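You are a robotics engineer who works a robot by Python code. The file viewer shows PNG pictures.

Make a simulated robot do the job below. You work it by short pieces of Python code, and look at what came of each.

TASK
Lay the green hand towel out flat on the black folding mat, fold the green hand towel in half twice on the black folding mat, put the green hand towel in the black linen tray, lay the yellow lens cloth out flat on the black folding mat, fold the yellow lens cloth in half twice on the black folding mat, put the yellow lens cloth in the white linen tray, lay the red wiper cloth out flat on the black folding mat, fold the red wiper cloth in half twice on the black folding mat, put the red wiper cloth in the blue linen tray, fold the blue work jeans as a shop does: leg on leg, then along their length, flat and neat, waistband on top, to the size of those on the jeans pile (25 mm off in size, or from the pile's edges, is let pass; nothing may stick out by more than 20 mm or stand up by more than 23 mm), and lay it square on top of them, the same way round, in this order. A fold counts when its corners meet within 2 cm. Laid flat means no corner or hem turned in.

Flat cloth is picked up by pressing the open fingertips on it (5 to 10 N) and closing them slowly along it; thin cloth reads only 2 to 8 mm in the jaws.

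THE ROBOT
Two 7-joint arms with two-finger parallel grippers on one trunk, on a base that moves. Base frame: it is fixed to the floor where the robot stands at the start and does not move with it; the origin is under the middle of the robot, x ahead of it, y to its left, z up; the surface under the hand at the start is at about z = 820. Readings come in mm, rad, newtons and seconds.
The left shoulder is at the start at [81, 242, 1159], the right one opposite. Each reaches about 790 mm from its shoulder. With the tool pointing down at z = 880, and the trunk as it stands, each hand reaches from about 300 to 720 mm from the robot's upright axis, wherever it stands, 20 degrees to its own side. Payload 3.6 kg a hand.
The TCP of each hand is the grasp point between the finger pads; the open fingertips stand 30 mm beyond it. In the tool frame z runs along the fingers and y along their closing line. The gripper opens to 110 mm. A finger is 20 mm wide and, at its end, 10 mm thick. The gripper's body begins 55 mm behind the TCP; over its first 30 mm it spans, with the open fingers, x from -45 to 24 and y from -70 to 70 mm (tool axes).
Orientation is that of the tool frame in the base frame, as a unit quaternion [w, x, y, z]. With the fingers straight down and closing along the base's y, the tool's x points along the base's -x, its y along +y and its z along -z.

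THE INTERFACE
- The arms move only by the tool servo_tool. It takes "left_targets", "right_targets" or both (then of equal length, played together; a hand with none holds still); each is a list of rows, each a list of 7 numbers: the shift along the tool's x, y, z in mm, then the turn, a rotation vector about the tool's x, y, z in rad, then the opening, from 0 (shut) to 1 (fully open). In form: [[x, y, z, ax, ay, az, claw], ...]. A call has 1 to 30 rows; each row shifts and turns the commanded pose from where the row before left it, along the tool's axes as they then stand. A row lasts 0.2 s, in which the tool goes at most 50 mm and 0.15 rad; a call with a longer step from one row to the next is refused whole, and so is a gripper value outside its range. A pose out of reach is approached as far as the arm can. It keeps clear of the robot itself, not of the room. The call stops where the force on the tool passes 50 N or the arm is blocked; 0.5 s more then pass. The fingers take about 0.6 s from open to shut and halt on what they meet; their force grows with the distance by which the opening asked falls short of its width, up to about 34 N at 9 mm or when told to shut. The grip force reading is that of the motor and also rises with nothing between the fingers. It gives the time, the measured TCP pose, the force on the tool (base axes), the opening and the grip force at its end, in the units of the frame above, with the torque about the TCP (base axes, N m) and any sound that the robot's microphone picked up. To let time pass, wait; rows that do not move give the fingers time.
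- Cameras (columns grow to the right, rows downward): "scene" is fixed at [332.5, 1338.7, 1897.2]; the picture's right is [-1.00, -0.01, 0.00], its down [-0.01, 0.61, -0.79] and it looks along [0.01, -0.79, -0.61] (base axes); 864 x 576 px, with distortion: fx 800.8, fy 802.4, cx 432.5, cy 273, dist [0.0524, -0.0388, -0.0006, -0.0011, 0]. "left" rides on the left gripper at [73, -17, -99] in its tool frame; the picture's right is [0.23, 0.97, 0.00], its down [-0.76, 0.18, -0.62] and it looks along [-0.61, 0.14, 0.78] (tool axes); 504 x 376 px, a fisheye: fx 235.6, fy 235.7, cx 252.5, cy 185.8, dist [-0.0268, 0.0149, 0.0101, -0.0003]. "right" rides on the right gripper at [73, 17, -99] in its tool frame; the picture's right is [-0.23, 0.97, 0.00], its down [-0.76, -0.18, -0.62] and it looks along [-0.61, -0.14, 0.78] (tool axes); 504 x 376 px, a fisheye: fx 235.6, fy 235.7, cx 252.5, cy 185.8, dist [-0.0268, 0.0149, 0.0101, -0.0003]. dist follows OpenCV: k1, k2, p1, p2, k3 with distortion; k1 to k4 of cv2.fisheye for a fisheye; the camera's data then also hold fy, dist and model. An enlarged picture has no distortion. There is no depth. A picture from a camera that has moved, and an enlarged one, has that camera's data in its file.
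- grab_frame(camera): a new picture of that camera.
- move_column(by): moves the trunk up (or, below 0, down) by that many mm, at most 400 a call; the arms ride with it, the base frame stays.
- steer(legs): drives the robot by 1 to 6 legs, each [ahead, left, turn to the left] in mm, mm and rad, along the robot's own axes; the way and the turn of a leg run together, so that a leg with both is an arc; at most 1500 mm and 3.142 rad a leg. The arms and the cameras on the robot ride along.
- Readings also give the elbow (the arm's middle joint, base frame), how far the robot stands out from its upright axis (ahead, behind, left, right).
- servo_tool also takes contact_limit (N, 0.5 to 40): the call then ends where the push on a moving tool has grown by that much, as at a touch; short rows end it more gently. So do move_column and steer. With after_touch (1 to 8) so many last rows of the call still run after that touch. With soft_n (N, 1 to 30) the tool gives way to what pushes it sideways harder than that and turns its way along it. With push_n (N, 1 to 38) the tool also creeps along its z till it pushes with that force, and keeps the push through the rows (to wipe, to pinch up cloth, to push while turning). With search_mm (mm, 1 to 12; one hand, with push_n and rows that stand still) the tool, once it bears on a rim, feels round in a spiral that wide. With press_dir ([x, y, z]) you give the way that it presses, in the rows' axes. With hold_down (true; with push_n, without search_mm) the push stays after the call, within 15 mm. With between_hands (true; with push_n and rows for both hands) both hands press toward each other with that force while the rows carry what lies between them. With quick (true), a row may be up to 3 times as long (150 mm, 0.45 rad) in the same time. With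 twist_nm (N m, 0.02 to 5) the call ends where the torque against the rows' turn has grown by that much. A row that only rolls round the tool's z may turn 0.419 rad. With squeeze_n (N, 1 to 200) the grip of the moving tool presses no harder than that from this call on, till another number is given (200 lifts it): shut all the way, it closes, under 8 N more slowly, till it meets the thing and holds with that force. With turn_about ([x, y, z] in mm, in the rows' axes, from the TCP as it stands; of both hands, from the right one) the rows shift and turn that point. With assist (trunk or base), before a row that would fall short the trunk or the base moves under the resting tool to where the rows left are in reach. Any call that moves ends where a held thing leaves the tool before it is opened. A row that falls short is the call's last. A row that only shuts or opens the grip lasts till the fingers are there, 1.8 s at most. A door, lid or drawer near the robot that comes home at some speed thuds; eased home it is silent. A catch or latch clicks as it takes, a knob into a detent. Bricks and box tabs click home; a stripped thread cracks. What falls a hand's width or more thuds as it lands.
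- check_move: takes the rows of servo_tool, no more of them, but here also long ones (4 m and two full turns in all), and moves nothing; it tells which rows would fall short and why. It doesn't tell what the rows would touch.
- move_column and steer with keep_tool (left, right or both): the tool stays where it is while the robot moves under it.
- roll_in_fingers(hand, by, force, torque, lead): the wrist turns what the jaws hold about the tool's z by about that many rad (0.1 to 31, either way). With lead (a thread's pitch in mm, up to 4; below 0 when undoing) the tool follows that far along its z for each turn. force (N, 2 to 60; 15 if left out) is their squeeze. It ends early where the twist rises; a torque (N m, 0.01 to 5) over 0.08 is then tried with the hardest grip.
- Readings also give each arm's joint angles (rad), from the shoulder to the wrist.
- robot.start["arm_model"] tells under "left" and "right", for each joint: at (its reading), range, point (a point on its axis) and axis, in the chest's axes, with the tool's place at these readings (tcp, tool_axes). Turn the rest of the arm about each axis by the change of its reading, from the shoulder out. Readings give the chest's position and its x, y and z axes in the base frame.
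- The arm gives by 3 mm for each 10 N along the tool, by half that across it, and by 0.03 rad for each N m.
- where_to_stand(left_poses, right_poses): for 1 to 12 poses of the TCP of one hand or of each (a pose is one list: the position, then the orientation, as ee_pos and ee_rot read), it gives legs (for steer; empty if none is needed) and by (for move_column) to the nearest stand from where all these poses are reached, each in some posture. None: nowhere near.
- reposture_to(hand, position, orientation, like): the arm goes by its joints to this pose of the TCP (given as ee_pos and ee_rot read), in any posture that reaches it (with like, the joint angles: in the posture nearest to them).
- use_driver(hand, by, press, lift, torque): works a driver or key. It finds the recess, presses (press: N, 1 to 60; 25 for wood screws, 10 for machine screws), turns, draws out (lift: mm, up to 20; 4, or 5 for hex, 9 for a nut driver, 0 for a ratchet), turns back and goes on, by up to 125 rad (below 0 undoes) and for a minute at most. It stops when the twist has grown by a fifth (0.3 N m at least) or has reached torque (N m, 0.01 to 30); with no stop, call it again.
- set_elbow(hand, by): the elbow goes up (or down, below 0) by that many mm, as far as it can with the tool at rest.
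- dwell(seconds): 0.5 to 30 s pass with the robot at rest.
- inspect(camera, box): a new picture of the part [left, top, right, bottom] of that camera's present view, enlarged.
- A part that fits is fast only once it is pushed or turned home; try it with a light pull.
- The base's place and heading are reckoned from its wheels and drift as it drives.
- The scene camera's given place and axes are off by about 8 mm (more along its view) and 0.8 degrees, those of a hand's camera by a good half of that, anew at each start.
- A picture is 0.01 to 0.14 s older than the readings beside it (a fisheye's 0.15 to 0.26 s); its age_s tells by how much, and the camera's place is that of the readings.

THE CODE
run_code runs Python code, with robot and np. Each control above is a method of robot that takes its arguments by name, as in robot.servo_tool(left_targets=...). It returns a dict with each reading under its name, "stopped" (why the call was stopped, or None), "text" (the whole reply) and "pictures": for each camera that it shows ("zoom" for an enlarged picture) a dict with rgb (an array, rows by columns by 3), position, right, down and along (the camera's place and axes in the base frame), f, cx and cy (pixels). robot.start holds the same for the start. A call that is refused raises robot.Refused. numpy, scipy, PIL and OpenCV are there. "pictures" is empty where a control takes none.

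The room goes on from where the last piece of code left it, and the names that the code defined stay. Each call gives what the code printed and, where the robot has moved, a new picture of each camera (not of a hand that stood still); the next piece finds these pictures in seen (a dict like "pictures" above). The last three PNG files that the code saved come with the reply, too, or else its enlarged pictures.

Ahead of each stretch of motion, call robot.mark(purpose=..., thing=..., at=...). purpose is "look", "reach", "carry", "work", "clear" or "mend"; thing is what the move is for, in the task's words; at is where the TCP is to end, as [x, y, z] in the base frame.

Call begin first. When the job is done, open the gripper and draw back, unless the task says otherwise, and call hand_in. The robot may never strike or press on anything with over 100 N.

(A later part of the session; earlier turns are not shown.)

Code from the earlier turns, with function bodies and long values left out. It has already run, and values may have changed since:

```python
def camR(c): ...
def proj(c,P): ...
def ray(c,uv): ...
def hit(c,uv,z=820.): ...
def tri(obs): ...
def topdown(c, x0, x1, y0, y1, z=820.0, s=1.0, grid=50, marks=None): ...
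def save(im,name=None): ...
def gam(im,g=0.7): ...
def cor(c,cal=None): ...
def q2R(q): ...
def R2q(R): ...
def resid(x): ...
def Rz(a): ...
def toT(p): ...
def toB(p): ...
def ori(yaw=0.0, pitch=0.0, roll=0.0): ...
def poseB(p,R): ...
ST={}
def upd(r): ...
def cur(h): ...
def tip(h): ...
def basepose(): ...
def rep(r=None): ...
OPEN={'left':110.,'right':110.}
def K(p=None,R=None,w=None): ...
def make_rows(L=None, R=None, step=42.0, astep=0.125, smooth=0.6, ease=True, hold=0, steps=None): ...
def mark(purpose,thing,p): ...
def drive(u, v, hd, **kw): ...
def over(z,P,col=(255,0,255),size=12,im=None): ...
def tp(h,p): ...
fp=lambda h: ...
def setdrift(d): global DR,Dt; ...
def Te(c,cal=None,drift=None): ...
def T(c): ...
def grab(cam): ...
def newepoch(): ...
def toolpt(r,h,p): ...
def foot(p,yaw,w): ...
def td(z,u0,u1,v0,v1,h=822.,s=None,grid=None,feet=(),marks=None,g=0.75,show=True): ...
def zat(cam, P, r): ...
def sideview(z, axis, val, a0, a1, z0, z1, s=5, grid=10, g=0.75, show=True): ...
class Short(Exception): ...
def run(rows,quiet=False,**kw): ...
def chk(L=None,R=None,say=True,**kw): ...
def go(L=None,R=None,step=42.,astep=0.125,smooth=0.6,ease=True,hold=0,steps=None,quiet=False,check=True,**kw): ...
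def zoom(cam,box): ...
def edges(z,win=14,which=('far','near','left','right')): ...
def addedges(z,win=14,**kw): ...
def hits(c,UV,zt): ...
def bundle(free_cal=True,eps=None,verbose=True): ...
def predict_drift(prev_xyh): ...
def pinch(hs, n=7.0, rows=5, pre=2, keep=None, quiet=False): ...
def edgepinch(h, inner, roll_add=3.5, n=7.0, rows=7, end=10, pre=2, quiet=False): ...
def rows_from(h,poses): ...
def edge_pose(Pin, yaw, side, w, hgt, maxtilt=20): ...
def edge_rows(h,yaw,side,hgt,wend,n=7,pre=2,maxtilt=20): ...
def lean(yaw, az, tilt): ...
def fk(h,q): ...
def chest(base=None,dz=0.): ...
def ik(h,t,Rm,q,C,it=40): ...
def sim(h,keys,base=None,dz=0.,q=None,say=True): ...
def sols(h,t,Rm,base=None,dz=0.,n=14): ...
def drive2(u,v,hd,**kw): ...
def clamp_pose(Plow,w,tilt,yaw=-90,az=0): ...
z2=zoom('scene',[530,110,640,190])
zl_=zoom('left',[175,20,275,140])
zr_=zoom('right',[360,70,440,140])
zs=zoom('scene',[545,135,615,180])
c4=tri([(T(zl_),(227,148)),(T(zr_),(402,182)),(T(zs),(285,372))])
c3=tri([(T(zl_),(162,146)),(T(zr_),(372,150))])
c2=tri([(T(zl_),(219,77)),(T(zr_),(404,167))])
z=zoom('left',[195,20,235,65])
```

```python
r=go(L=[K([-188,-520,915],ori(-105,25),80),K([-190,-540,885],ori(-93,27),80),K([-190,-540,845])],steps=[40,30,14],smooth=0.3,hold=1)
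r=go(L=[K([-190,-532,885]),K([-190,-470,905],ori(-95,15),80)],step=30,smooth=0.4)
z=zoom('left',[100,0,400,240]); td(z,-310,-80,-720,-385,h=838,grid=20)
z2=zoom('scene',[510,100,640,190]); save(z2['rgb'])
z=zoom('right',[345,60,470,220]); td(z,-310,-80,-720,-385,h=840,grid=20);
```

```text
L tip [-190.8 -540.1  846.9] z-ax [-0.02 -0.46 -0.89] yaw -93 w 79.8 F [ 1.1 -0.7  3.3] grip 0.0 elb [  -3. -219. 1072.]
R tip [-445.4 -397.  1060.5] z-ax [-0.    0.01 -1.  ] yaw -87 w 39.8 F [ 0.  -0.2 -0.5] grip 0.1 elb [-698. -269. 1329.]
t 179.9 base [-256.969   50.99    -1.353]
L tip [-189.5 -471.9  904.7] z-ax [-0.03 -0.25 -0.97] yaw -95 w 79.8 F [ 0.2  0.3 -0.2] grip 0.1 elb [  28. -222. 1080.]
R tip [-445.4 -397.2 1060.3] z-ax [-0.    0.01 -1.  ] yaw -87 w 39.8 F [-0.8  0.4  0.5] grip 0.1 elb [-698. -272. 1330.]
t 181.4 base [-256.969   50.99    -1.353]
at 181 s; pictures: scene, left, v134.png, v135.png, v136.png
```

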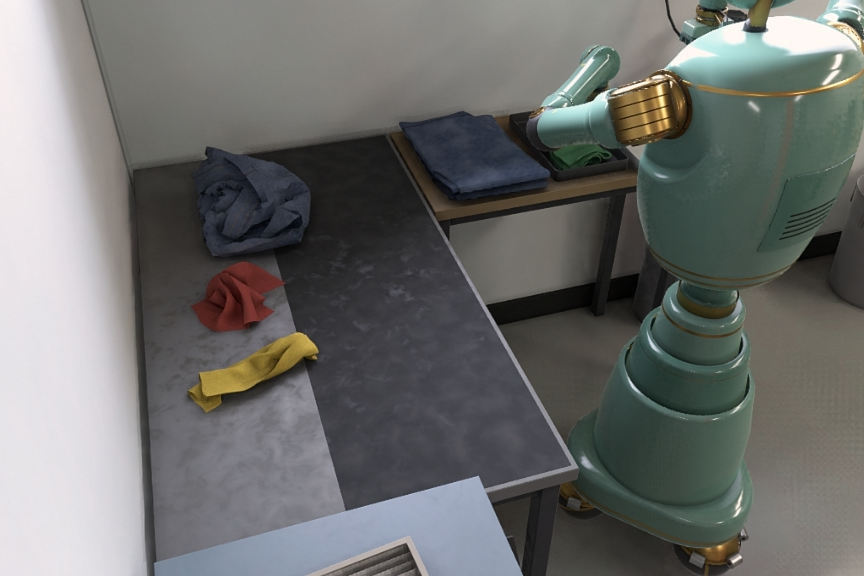

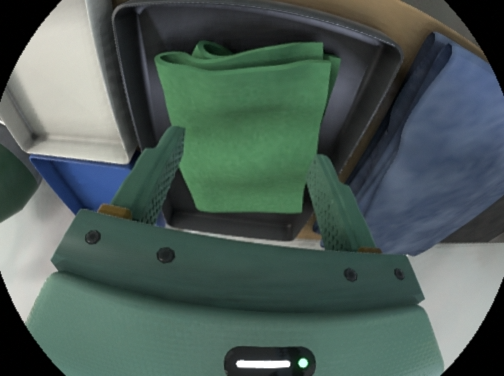

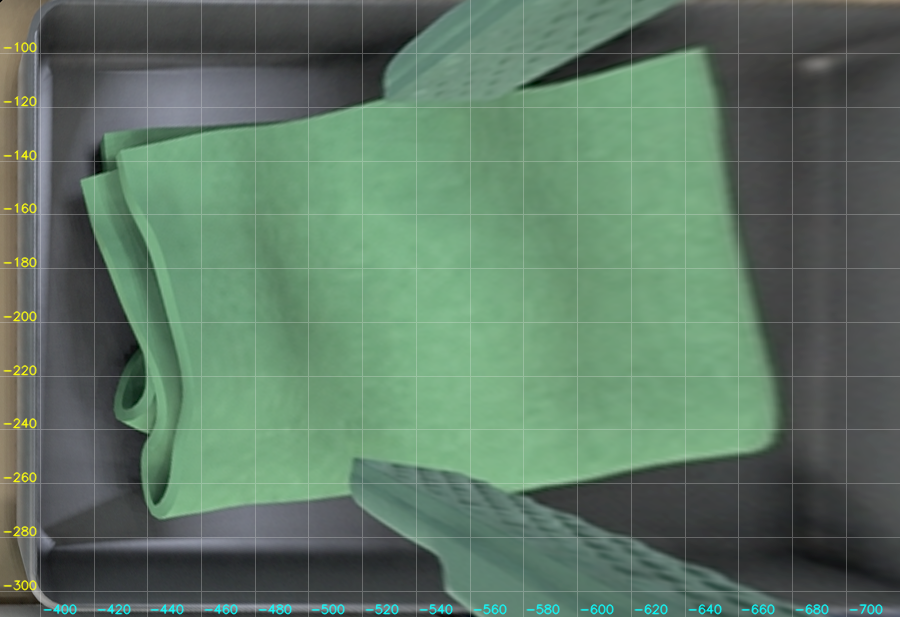

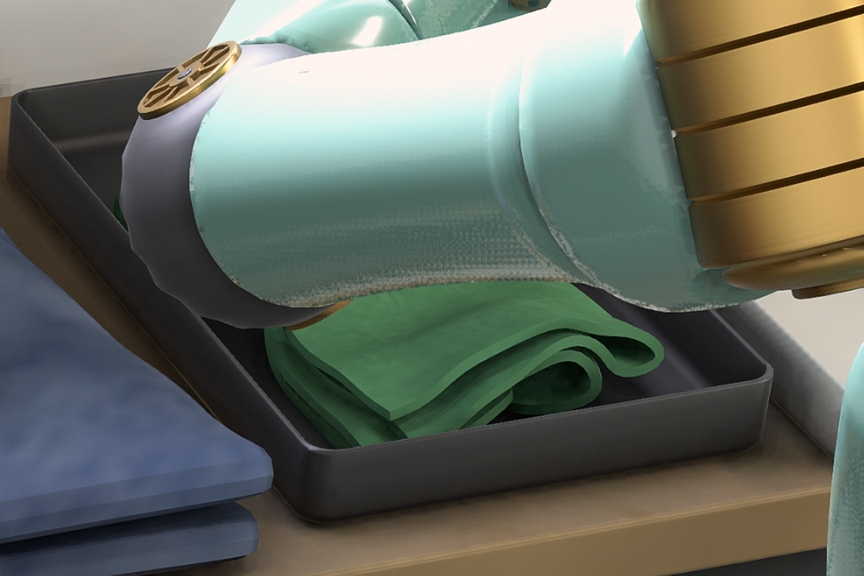

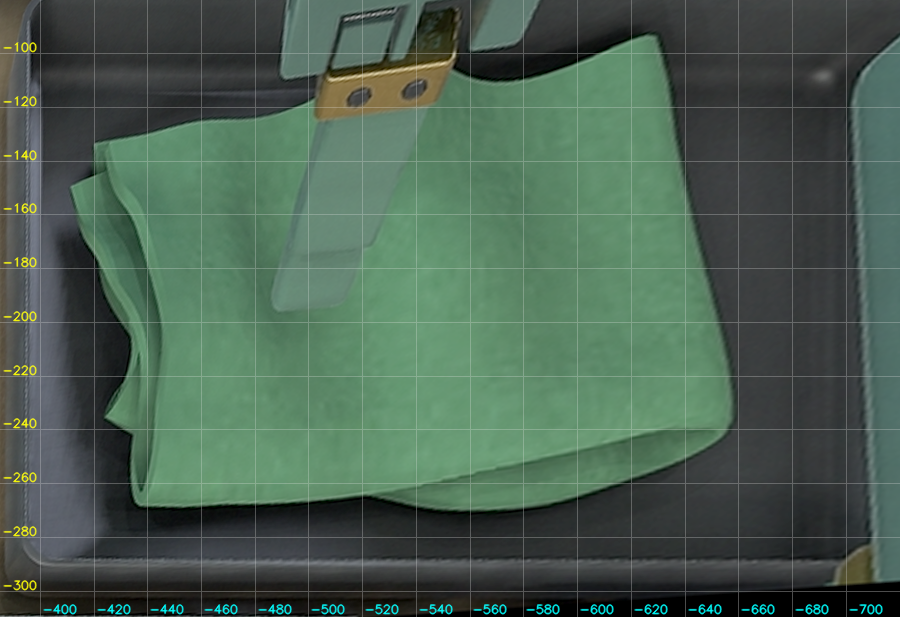

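```python
z=zoom('left',[150,10,350,130]); save(gam(z['rgb'],.6))
z=zoom('left',[165,25,265,85]); save(gam(z['rgb'],.55))
z2=zoom('scene',[560,138,620,178]); save(gam(z2['rgb'],.55))
```

```text
at 181 s; pictures: v137.png, v138.png, v139.png
```

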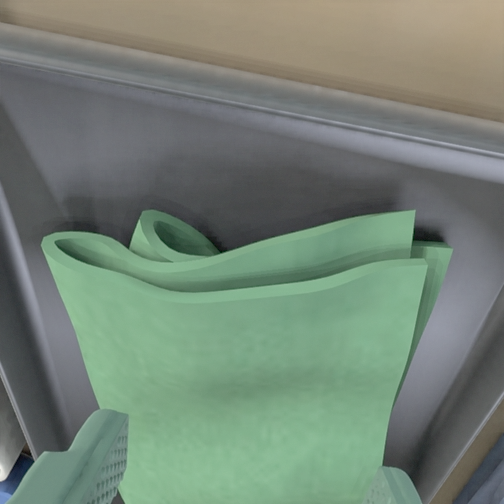

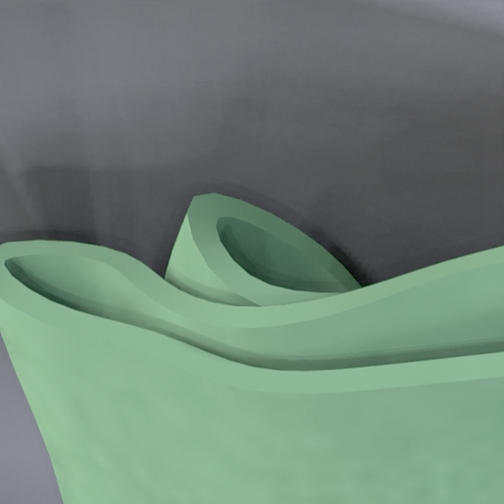

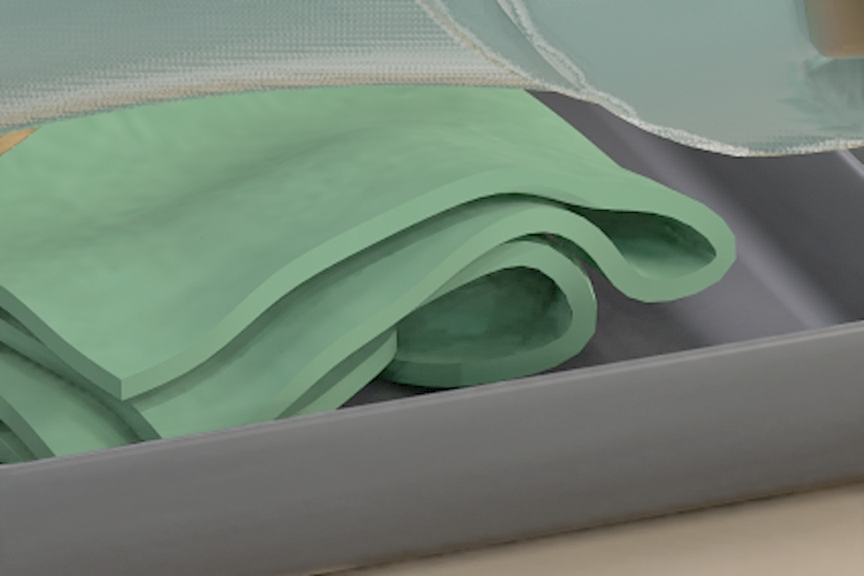

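```python
print(tri([(T(z),(192,205)),(T(z2),(595,305))]), tri([(T(z),(219,222)),(T(z2),(571,305))]))
print('upper tube',tri([(T(z),(3,246)),(T(z2),(733,258))]))
print('upper hem L3',tri([(T(z),(255,308)),(T(z2),(535,228))]))
print('tube bottom',hit(T(z),(290,222),828), 'top',tri([(T(z),(262,298)),(T(z2),(520,255))]))
```

```text
(array([-234.4085, -427.5444,  844.139 ]), [0.062210509537428946, 0.06221050953730136]) (array([-230.558 , -429.306 ,  843.8239]), [0.03064935159442757, 0.030649351594435305])
upper tube (array([-266.5514, -438.0005,  842.3855]), [0.9615720109377685, 0.9615720109377359])
upper hem L3 (array([-223.136 , -434.134 ,  858.2845]), [0.5060459391937123, 0.5060459391936669])
tube bottom [-222.1666 -433.3861  828.    ] top (array([-222.7085, -435.7955,  851.7695]), [0.15990793216854488, 0.15990793216834753])
at 181 s; pictures: none, as the robot has not moved
```

```python
mark('mend','green hand towel',[-232,-430,837])
Rm=ori(-90,20)
r=go(L=[K([-222,-425,905],Rm,24),K([-232,-414,875],Rm,20),K([-232,-430,837])],steps=[35,25,14],smooth=0.3,quiet=True)
r=go(L=[K(None,None,0)],hold=1)
z=zoom('left',[170,70,330,200]); save(gam(z['rgb'],.6))
if ST['left_width']>1:
    r=go(L=[K([-262,-430,839])],step=9,hold=1)
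    z=zoom('left',[130,40,430,230]); save(gam(z['rgb'],.6))
    z2=zoom('scene',[540,125,640,185]); save(gam(z2['rgb'],.6))
```

```text
L tip [-231.8 -428.3  836.4] z-ax [ 0.   -0.34 -0.94] yaw -90 w 0.7 F [-0.4 -0.4  0.1] grip 0.0 elb [   9. -196. 1041.]
R tip [-445.5 -397.2 1060.4] z-ax [-0.    0.01 -1.  ] yaw -87 w 39.8 F [-0.7 -0.5 -0.1] grip 0.1 elb [-698. -272. 1330.]
t 188.7 base [-256.969   50.99    -1.353]
at 189 s; pictures: scene, left, v140.png
```

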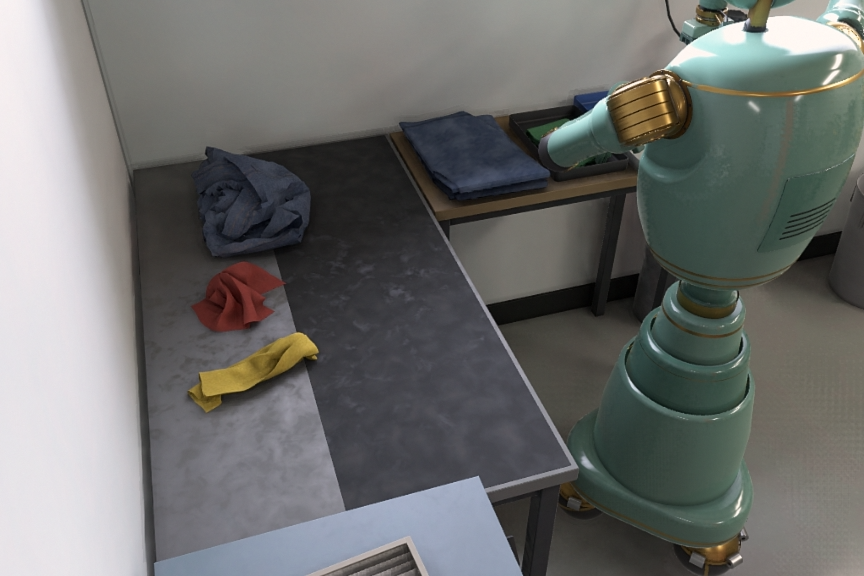

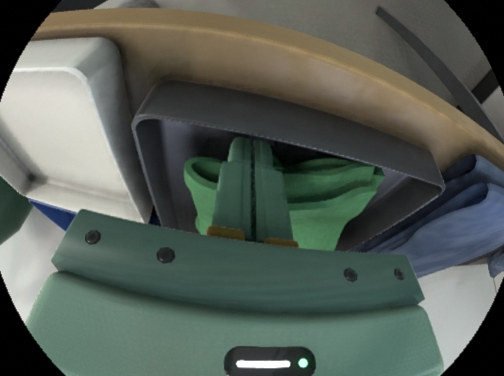

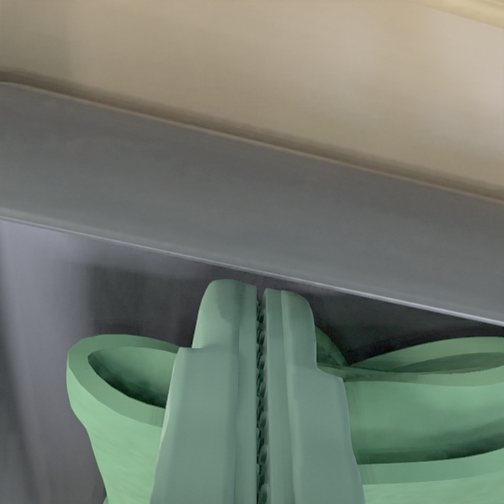

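```python
z=zoom('right',[345,70,440,150]); save(gam(z['rgb'],.6))
z=zoom('left',[250,130,400,230]); save(gam(z['rgb'],.6))
```

```text
at 189 s; pictures: v141.png, v142.png
```

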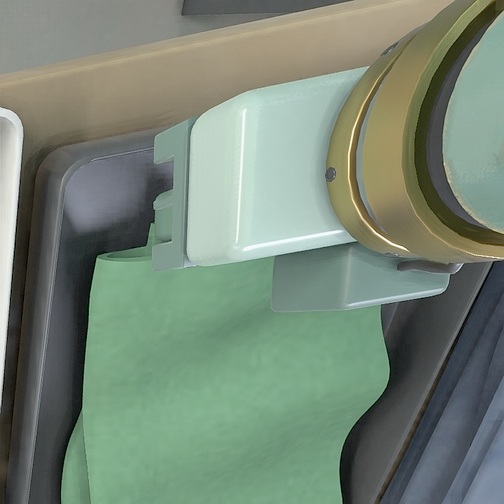

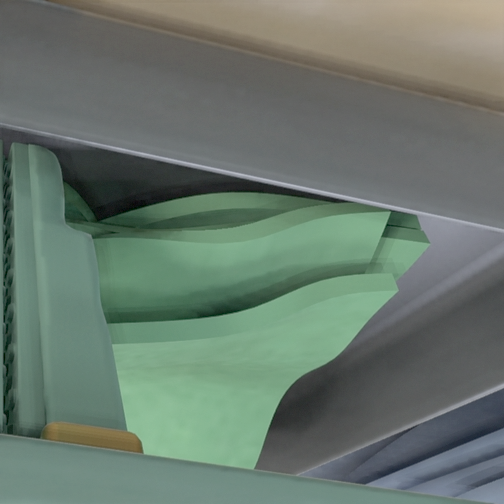

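```python
r=upd(robot.dwell(seconds=0.5)); rep(r)
z=zoom('left',[215,120,295,240]); save(gam(z['rgb'],.6))
```

```text
L tip [-231.8 -428.3  836.4] z-ax [ 0.   -0.34 -0.94] yaw -90 w 0.7 F [-0.4 -0.4 -0.3] grip 0.1 elb [   9. -196. 1041.]
R tip [-445.5 -397.2 1060.4] z-ax [-0.    0.01 -1.  ] yaw -87 w 39.8 F [ 0.3  0.3 -0.5] grip 0.1 elb [-698. -272. 1330.]
t 189.2 base [-256.969   50.99    -1.353]
at 189 s; pictures: scene, v143.png
```

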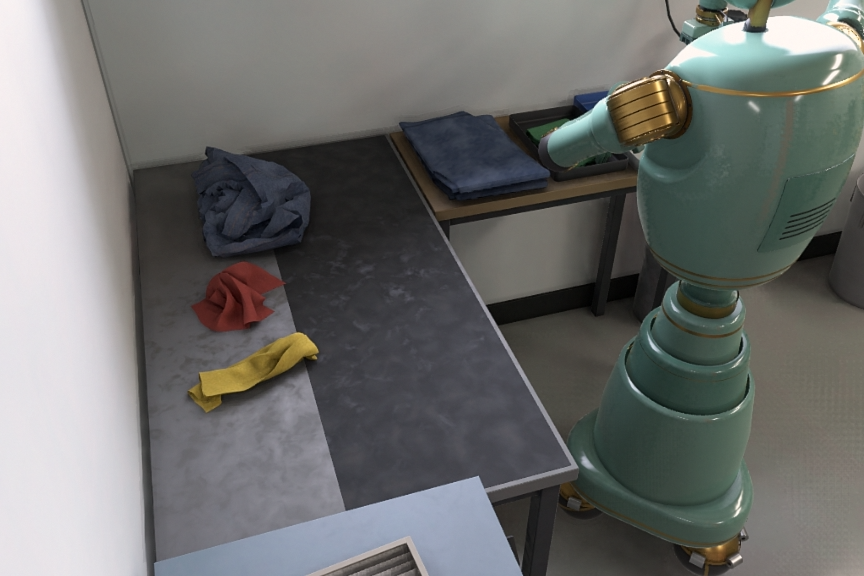

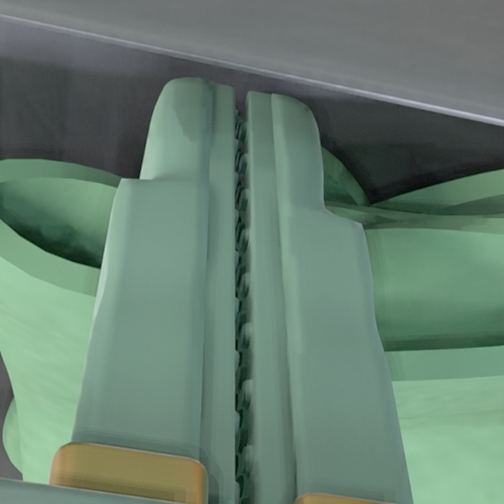

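```python
mark('mend','green hand towel',[-162,-415,832])
r=go(L=[K([-230,-420,868],ori(-88,14)),K([-175,-425,885],ori(-75,8))],step=25,smooth=0.4)
z=zoom('left',[130,40,400,230]); save(gam(z['rgb'],.6)); td(z,-290,-100,-500,-385,h=840,grid=10,feet=[([-161,-413],-70,0.7)])
zr_=zoom('right',[350,70,440,150]); save(gam(zr_['rgb'],.6))
```

```text
L tip [-176.3 -425.4  885.3] z-ax [ 0.04 -0.14 -0.99] yaw -75 w 0.7 F [ 0.7  0.5 -0.5] grip 0.2 elb [  37. -213. 1065.]
R tip [-445.6 -397.2 1060.3] z-ax [-0.    0.01 -1.  ] yaw -87 w 39.8 F [ 0.3 -0.2 -0.4] grip 0.0 elb [-700. -271. 1327.]
t 190.8 base [-256.969   50.99    -1.353]
at 191 s; pictures: scene, left, v144.png, v145.png, v146.png
```

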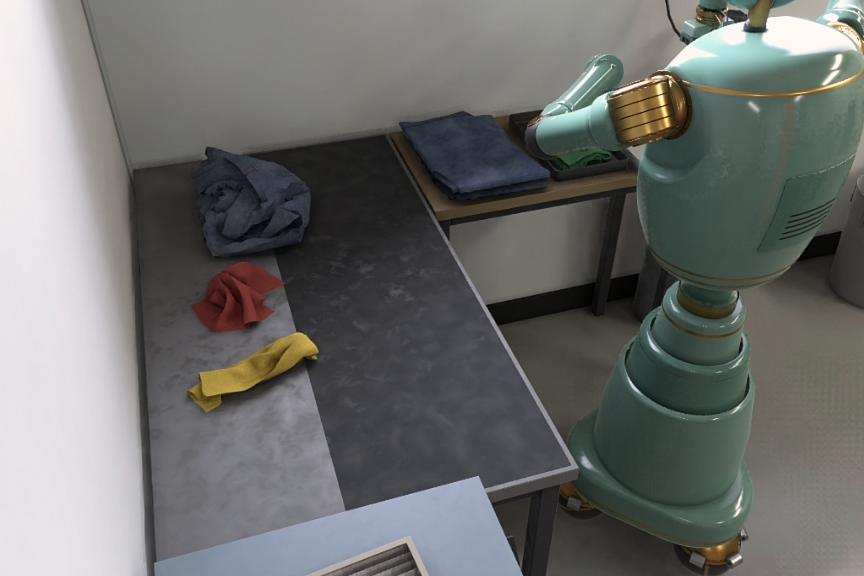

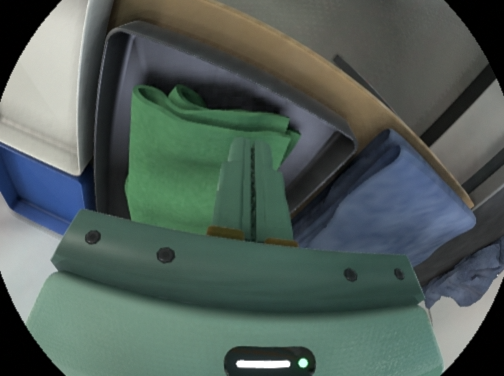

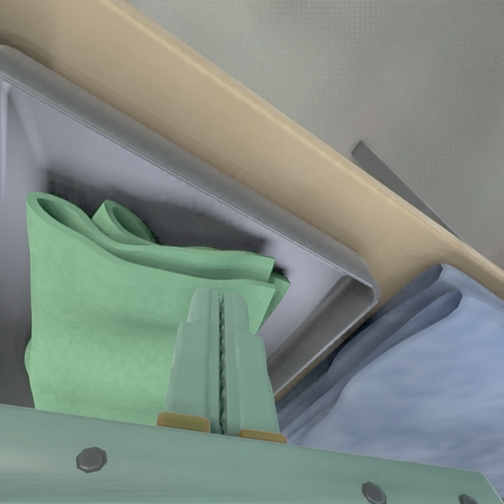

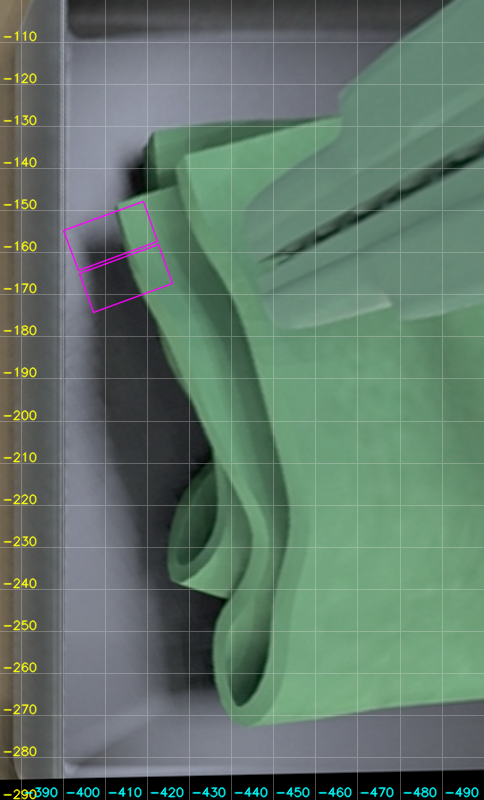

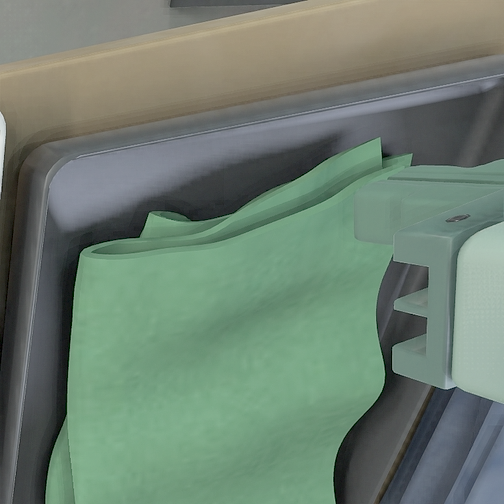

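```python
mark('mend','green hand towel',[-180,-605,845])
path=[K([-180,-520,905],ori(-85,30),80),K([-178,-585,890],ori(-83,36),80),K([-178,-585,848])]
t=chk(L=path+[K([-183,-612,848],ori(-92,36))])
if 'every row' in t:
    r=go(L=path,steps=[36,30,16],smooth=0.3,quiet=True)
    r=run({'left_targets':[[0,0,0,0,0,0,OPEN['left']/110]]},push_n=3)
    p=tip('left')
    r=go(L=[K([-183,p[1]-27,p[2]],ori(-92,36))],step=8)
    r=go(L=[K([-183,-600,890]),K([-185,-480,910],ori(-88,15),80)],step=34,smooth=0.4)
    z=zoom('left',[130,0,400,240]); td(z,-310,-80,-720,-385,h=840,grid=20); save(gam(z['rgb'],.6))
    zr_=zoom('right',[345,60,470,220]); td(zr_,-310,-80,-720,-385,h=840,grid=20);
```

```text
9 rows; every row is in reach
L tip [-177.2 -586.2  846.8] z-ax [ 0.07 -0.58 -0.81] yaw -83 w 80.0 F [ 0.6 -0.1  0.5] grip 0.1 elb [ -27. -226. 1083.]
R tip [-445.5 -397.1 1060.4] z-ax [-0.    0.01 -1.  ] yaw -87 w 39.8 F [-0.  -0.3  1. ] grip 0.2 elb [-700. -271. 1327.]
t 193.8 base [-256.969   50.99    -1.353]
L tip [-182.5 -612.3  847.8] z-ax [-0.02 -0.59 -0.81] yaw -92 w 80.0 F [1.1 1.2 1.1] grip 0.0 elb [ -51. -236. 1101.]
R tip [-445.4 -397.  1060.5] z-ax [-0.    0.01 -1.  ] yaw -87 w 39.8 F [1.1 0.1 0.4] grip 0.1 elb [-700. -271. 1327.]
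t 195.1 base [-256.969   50.99    -1.353]
L tip [-186.2 -481.   908.7] z-ax [ 0.01 -0.26 -0.97] yaw -88 w 80.0 F [0.3 0.1 0.4] grip 0.0 elb [  21. -226. 1087.]
R tip [-445.4 -397.2 1060.5] z-ax [-0.    0.01 -1.  ] yaw -87 w 39.8 F [-0.4  0.8  0.5] grip 0.0 elb [-700. -271. 1327.]
t 196.8 base [-256.969   50.99    -1.353]
at 197 s; pictures: scene, left, v147.png, v148.png, v149.png
```

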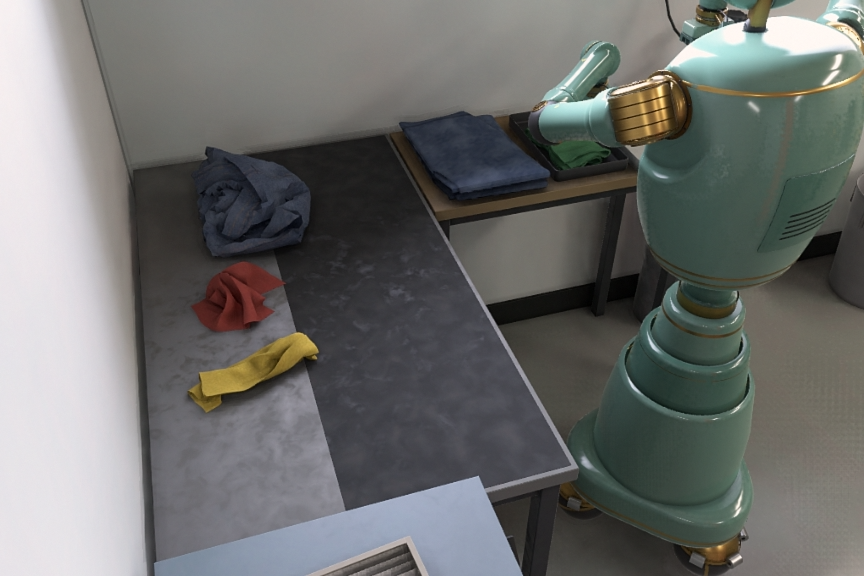

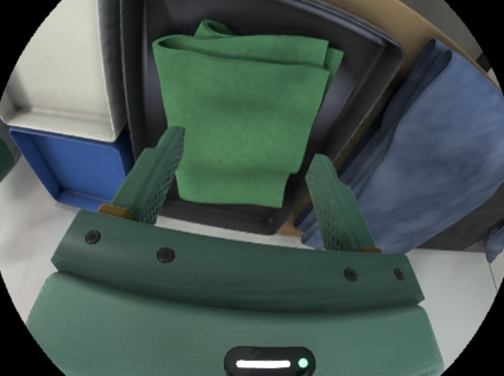

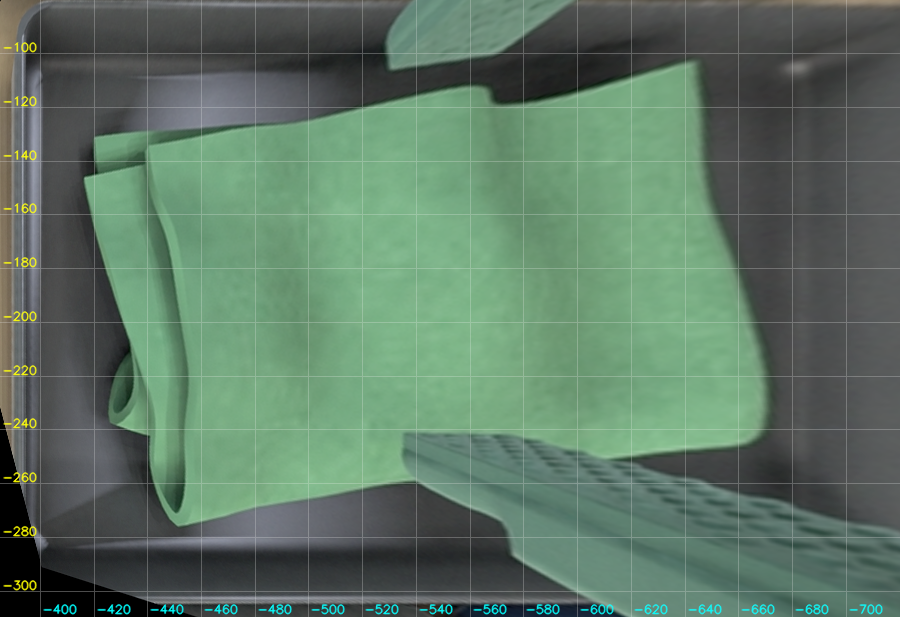

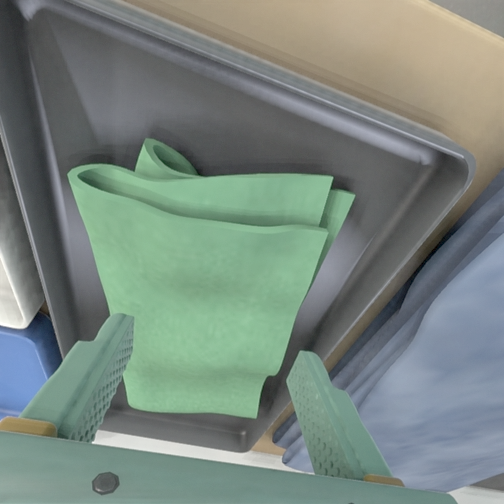

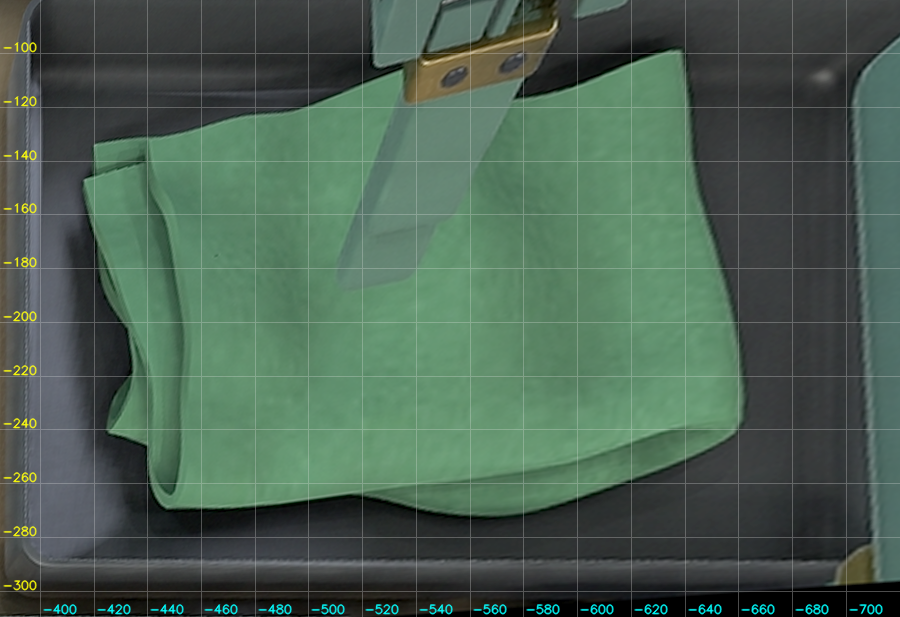

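```python
z1=zoom('left',[290,20,370,100]); z2=zoom('right',[385,75,425,115]); save(gam(z1['rgb'],.6)); save(gam(z2['rgb'],.6))
```

```text
at 197 s; pictures: v150.png, v151.png
```

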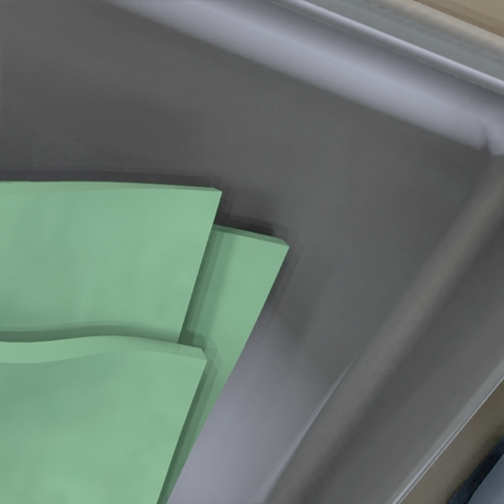

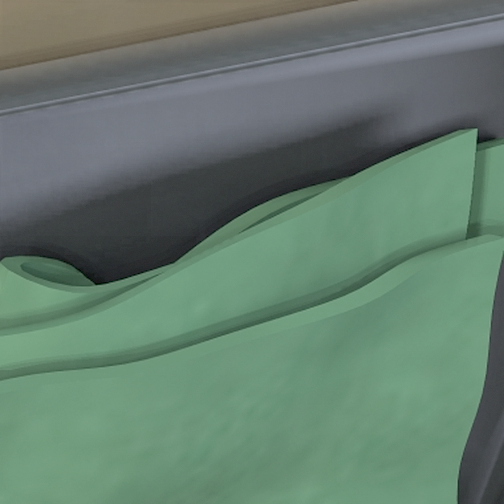

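```python
print(tri([(T(z1),(206,362)),(T(z2),(503,240))]), tri([(T(z1),(222,193)),(T(z2),(477,130))]))
mark('mend','green hand towel',[-156,-455,851])
Rm=lean(-178,-88,40)
r=go(L=[K([-165,-450,905],lean(-150,-88,30),26),K([-156,-440,866],Rm,26),K([-156,-446,852]),K([-156,-456,851])],steps=[36,28,14,8],smooth=0.3)
z=zoom('left',[170,50,350,220]); save(gam(z['rgb'],.6))
```

```text
(array([-135.6857, -439.4648,  844.1952]), [0.06275590949751186, 0.06275590949749536]) (array([-145.3023, -417.0579,  838.5367]), [0.13239890995761303, 0.13239890995740672])
L tip [-156.2 -455.6  852.7] z-ax [ 0.03 -0.63 -0.77] yaw -178 w 26.1 F [-0.6 -0.1 -0.1] grip 0.6 elb [  97. -198. 1074.]
R tip [-445.4 -397.1 1060.4] z-ax [-0.    0.01 -1.  ] yaw -87 w 39.8 F [ 0.4 -0.4 -0.5] grip 0.1 elb [-700. -271. 1327.]
t 200.4 base [-256.969   50.99    -1.353]
at 200 s; pictures: scene, left, v152.png
```

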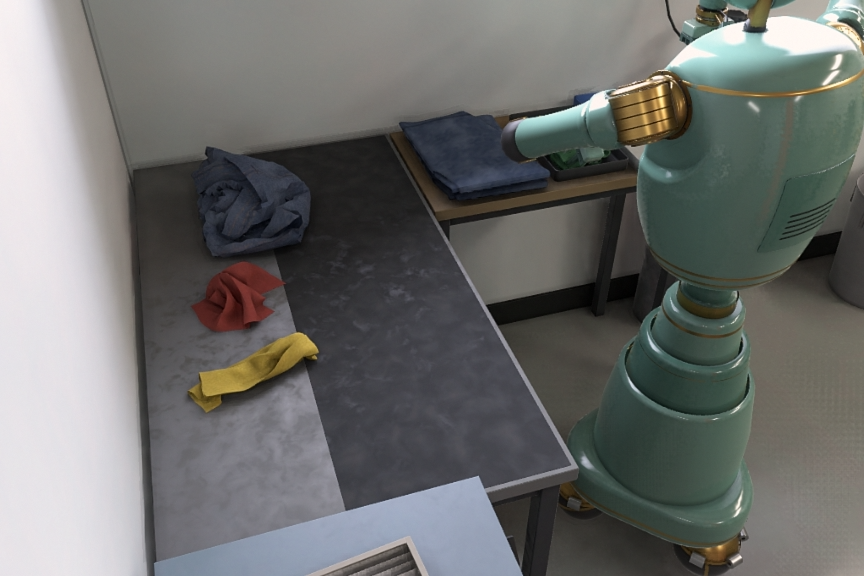

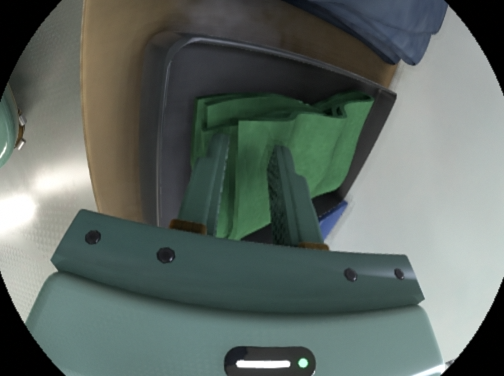

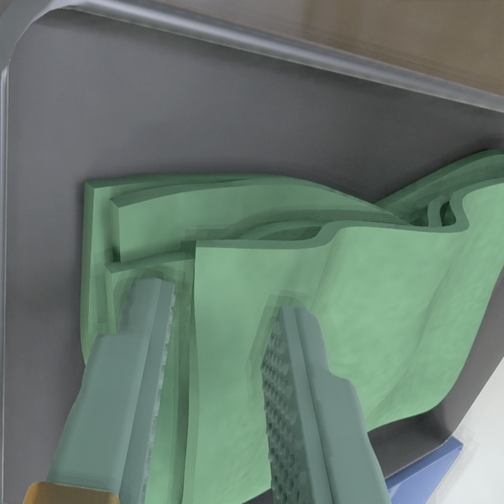

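```python
r=go(L=[K([-156,-455,848],None,0)],steps=[1.5],ease=False,hold=1)
if ST['left_width']>1.2:
    r=go(L=[K([-158,-432,849])],step=8,hold=1)
z=zoom('left',[170,50,350,220]); save(gam(z['rgb'],.6)); td(z,-200,-110,-470,-395,h=840)
```

```text
L tip [-155.7 -454.9  847.2] z-ax [ 0.03 -0.64 -0.77] yaw -178 w 2.4 F [ 0.7 -1.1  0.7] grip 34.2 elb [  96. -197. 1074.]
R tip [-445.4 -397.2 1060.4] z-ax [-0.    0.01 -1.  ] yaw -87 w 39.8 F [-0.3  0.5  0.1] grip 0.0 elb [-700. -271. 1327.]
t 201.6 base [-256.969   50.99    -1.353]
L tip [-157.3 -430.7  850.4] z-ax [ 0.03 -0.64 -0.77] yaw -178 w 2.4 F [-0.  -1.4  0.7] grip 34.3 elb [ 104. -192. 1068.]
R tip [-445.4 -397.3 1060.3] z-ax [-0.    0.01 -1.  ] yaw -87 w 39.8 F [ 0.6 -0.2  0.2] grip 0.0 elb [-700. -271. 1327.]
t 202.9 base [-256.969   50.99    -1.353]
at 203 s; pictures: scene, left, v153.png, v154.png
```

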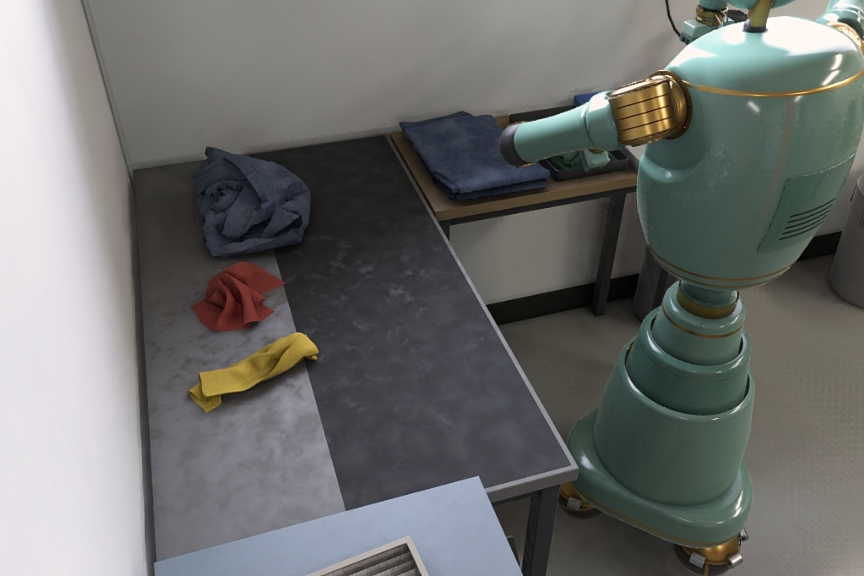

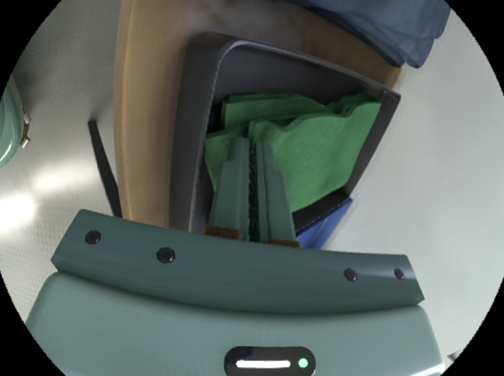

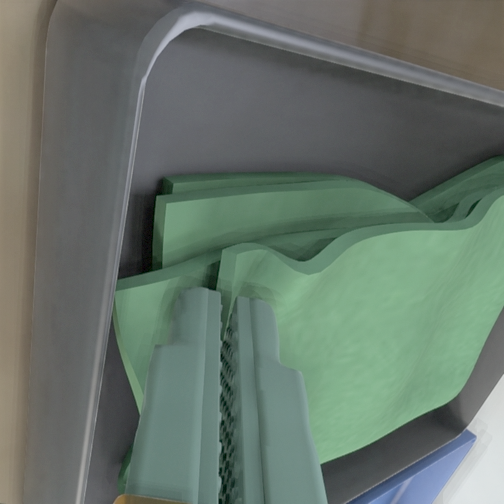

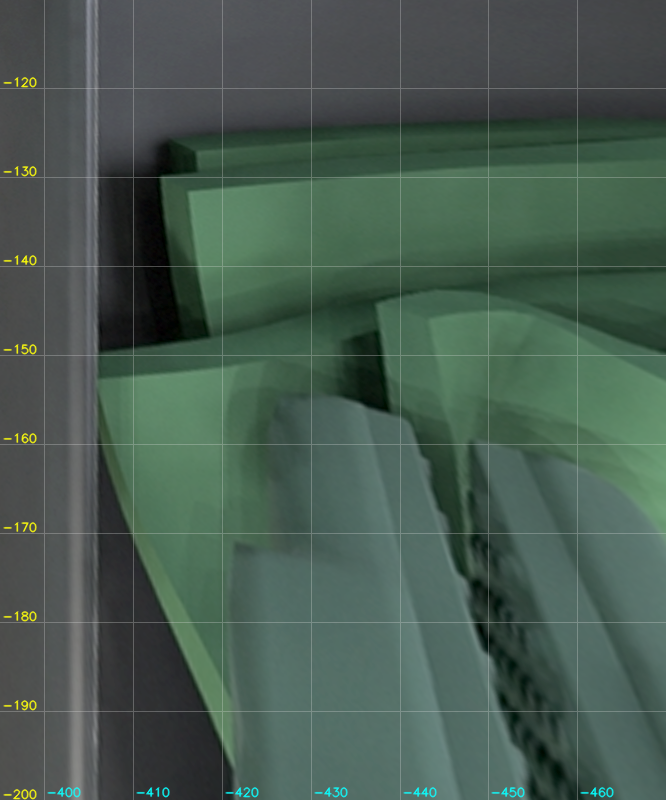

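```python
import inspect as _i
s=open('lib.py').read()
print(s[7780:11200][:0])
i=s.find('Pd=np.stack'); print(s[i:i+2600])
rep()
a=zat('right',[-150,-425,840],70); save(gam(a['rgb']))
b=zat('left',[-150,-425,840],60); save(gam(b['rgb']))
c=zat('scene',[-190,-520,840],180); save(gam(c['rgb']))
```

```text
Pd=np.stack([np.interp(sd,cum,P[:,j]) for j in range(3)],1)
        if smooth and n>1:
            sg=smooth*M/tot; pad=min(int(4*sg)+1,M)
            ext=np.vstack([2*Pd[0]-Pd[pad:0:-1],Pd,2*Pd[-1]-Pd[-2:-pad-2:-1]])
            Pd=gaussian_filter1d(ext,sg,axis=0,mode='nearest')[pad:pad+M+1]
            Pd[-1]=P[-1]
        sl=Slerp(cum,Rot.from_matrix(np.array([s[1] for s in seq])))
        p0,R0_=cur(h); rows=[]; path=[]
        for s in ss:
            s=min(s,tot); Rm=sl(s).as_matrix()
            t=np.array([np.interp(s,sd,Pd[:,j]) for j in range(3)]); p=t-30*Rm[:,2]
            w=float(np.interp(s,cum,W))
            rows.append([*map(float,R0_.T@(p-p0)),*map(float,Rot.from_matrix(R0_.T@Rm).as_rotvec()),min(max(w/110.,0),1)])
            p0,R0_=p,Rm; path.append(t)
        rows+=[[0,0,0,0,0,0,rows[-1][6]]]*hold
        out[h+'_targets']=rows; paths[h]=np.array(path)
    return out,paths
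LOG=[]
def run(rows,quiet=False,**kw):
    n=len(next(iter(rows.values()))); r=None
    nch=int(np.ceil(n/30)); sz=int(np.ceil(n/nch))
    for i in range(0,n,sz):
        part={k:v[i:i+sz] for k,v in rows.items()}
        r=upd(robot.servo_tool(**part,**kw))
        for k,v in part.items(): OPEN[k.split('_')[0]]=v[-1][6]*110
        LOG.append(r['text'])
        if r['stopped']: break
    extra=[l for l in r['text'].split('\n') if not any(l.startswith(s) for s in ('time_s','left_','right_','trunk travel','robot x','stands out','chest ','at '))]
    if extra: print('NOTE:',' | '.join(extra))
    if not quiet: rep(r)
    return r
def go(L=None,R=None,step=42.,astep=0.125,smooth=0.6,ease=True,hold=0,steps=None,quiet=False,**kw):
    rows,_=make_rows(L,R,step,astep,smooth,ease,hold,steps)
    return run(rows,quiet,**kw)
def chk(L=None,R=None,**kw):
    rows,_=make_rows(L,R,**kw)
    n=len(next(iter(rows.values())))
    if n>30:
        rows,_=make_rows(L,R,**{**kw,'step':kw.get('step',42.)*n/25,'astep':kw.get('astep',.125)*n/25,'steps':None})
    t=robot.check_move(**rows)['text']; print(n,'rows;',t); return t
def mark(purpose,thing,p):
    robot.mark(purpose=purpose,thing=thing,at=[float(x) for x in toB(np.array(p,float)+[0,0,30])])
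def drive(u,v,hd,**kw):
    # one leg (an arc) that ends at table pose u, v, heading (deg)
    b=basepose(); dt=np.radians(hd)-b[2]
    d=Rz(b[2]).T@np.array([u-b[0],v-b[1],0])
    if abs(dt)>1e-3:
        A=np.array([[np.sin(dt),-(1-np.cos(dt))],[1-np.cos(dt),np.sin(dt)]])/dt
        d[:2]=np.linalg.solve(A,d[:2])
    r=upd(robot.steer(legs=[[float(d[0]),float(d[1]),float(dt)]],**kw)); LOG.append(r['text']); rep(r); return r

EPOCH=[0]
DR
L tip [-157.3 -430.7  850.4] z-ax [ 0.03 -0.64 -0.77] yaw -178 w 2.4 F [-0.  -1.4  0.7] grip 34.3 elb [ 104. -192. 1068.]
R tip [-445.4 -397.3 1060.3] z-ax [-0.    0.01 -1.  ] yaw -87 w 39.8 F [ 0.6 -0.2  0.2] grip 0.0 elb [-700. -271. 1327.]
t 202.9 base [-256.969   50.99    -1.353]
at 203 s; pictures: v155.png, v156.png, v157.png
```

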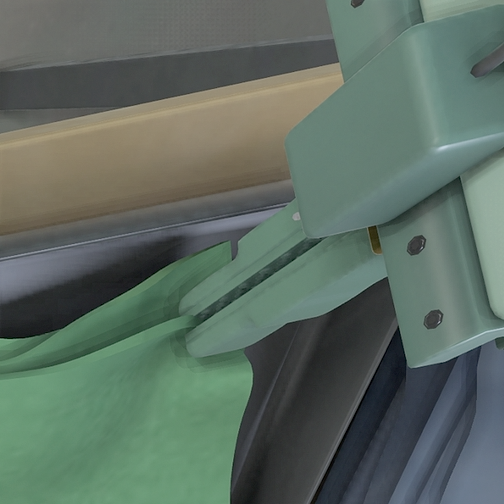

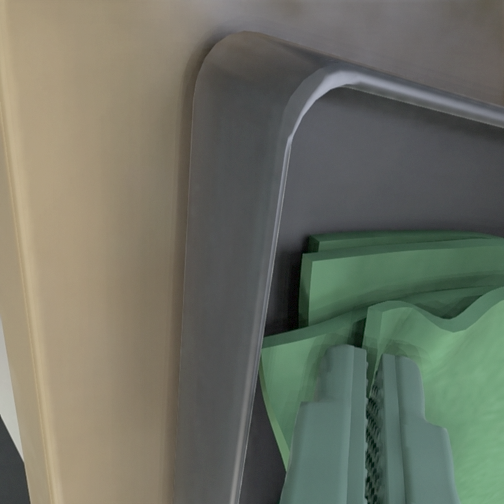

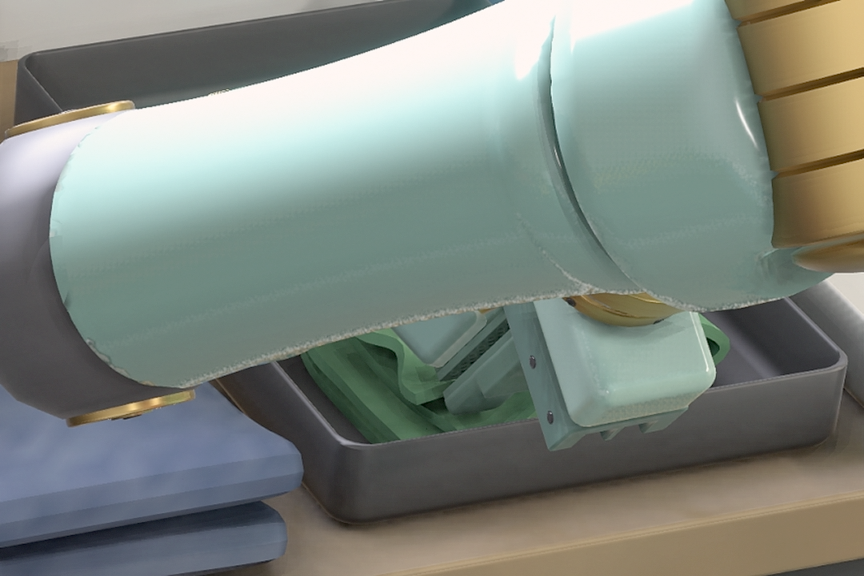

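```python
print('L3',tri([(T(a),(230,241)),(T(b),(262,337))]))
for nm,uv,z in (('L1',(310,237),829),('L2',(302,254),833),('L3',(262,337),837),('L3',(262,337),845),('L4',(368,306),848),('L4',(368,306),853),('L4',(368,306),858)):
    print(nm,hit(T(b),uv,z).round(1))
print(T(b)['position'],T(a)['position'])
c2=zat('scene',[-150,-425,845],45); save(gam(c2['rgb']))
b2=zat('left',[-145,-425,845],28); save(gam(b2['rgb']))
a2=zat('right',[-145,-425,845],40); save(gam(a2['rgb']))
```

```text
L3 (array([-150.7254, -405.8946,  838.2059]), [0.9717758817337604, 0.9717758817338653])
L1 [-130.2 -423.   829. ]
L2 [-132.8 -418.4  833. ]
L3 [-151.4 -407.9  837. ]
L3 [-146.6 -402.3  845. ]
L4 [-139.5 -429.3  848. ]
L4 [-136.8 -424.2  853. ]
L4 [-134.1 -419.1  858. ]
[ -90.7152 -338.0531  937.9762] [-436.2779 -317.2938 1192.5293]
at 203 s; pictures: v158.png, v159.png, v160.png
```

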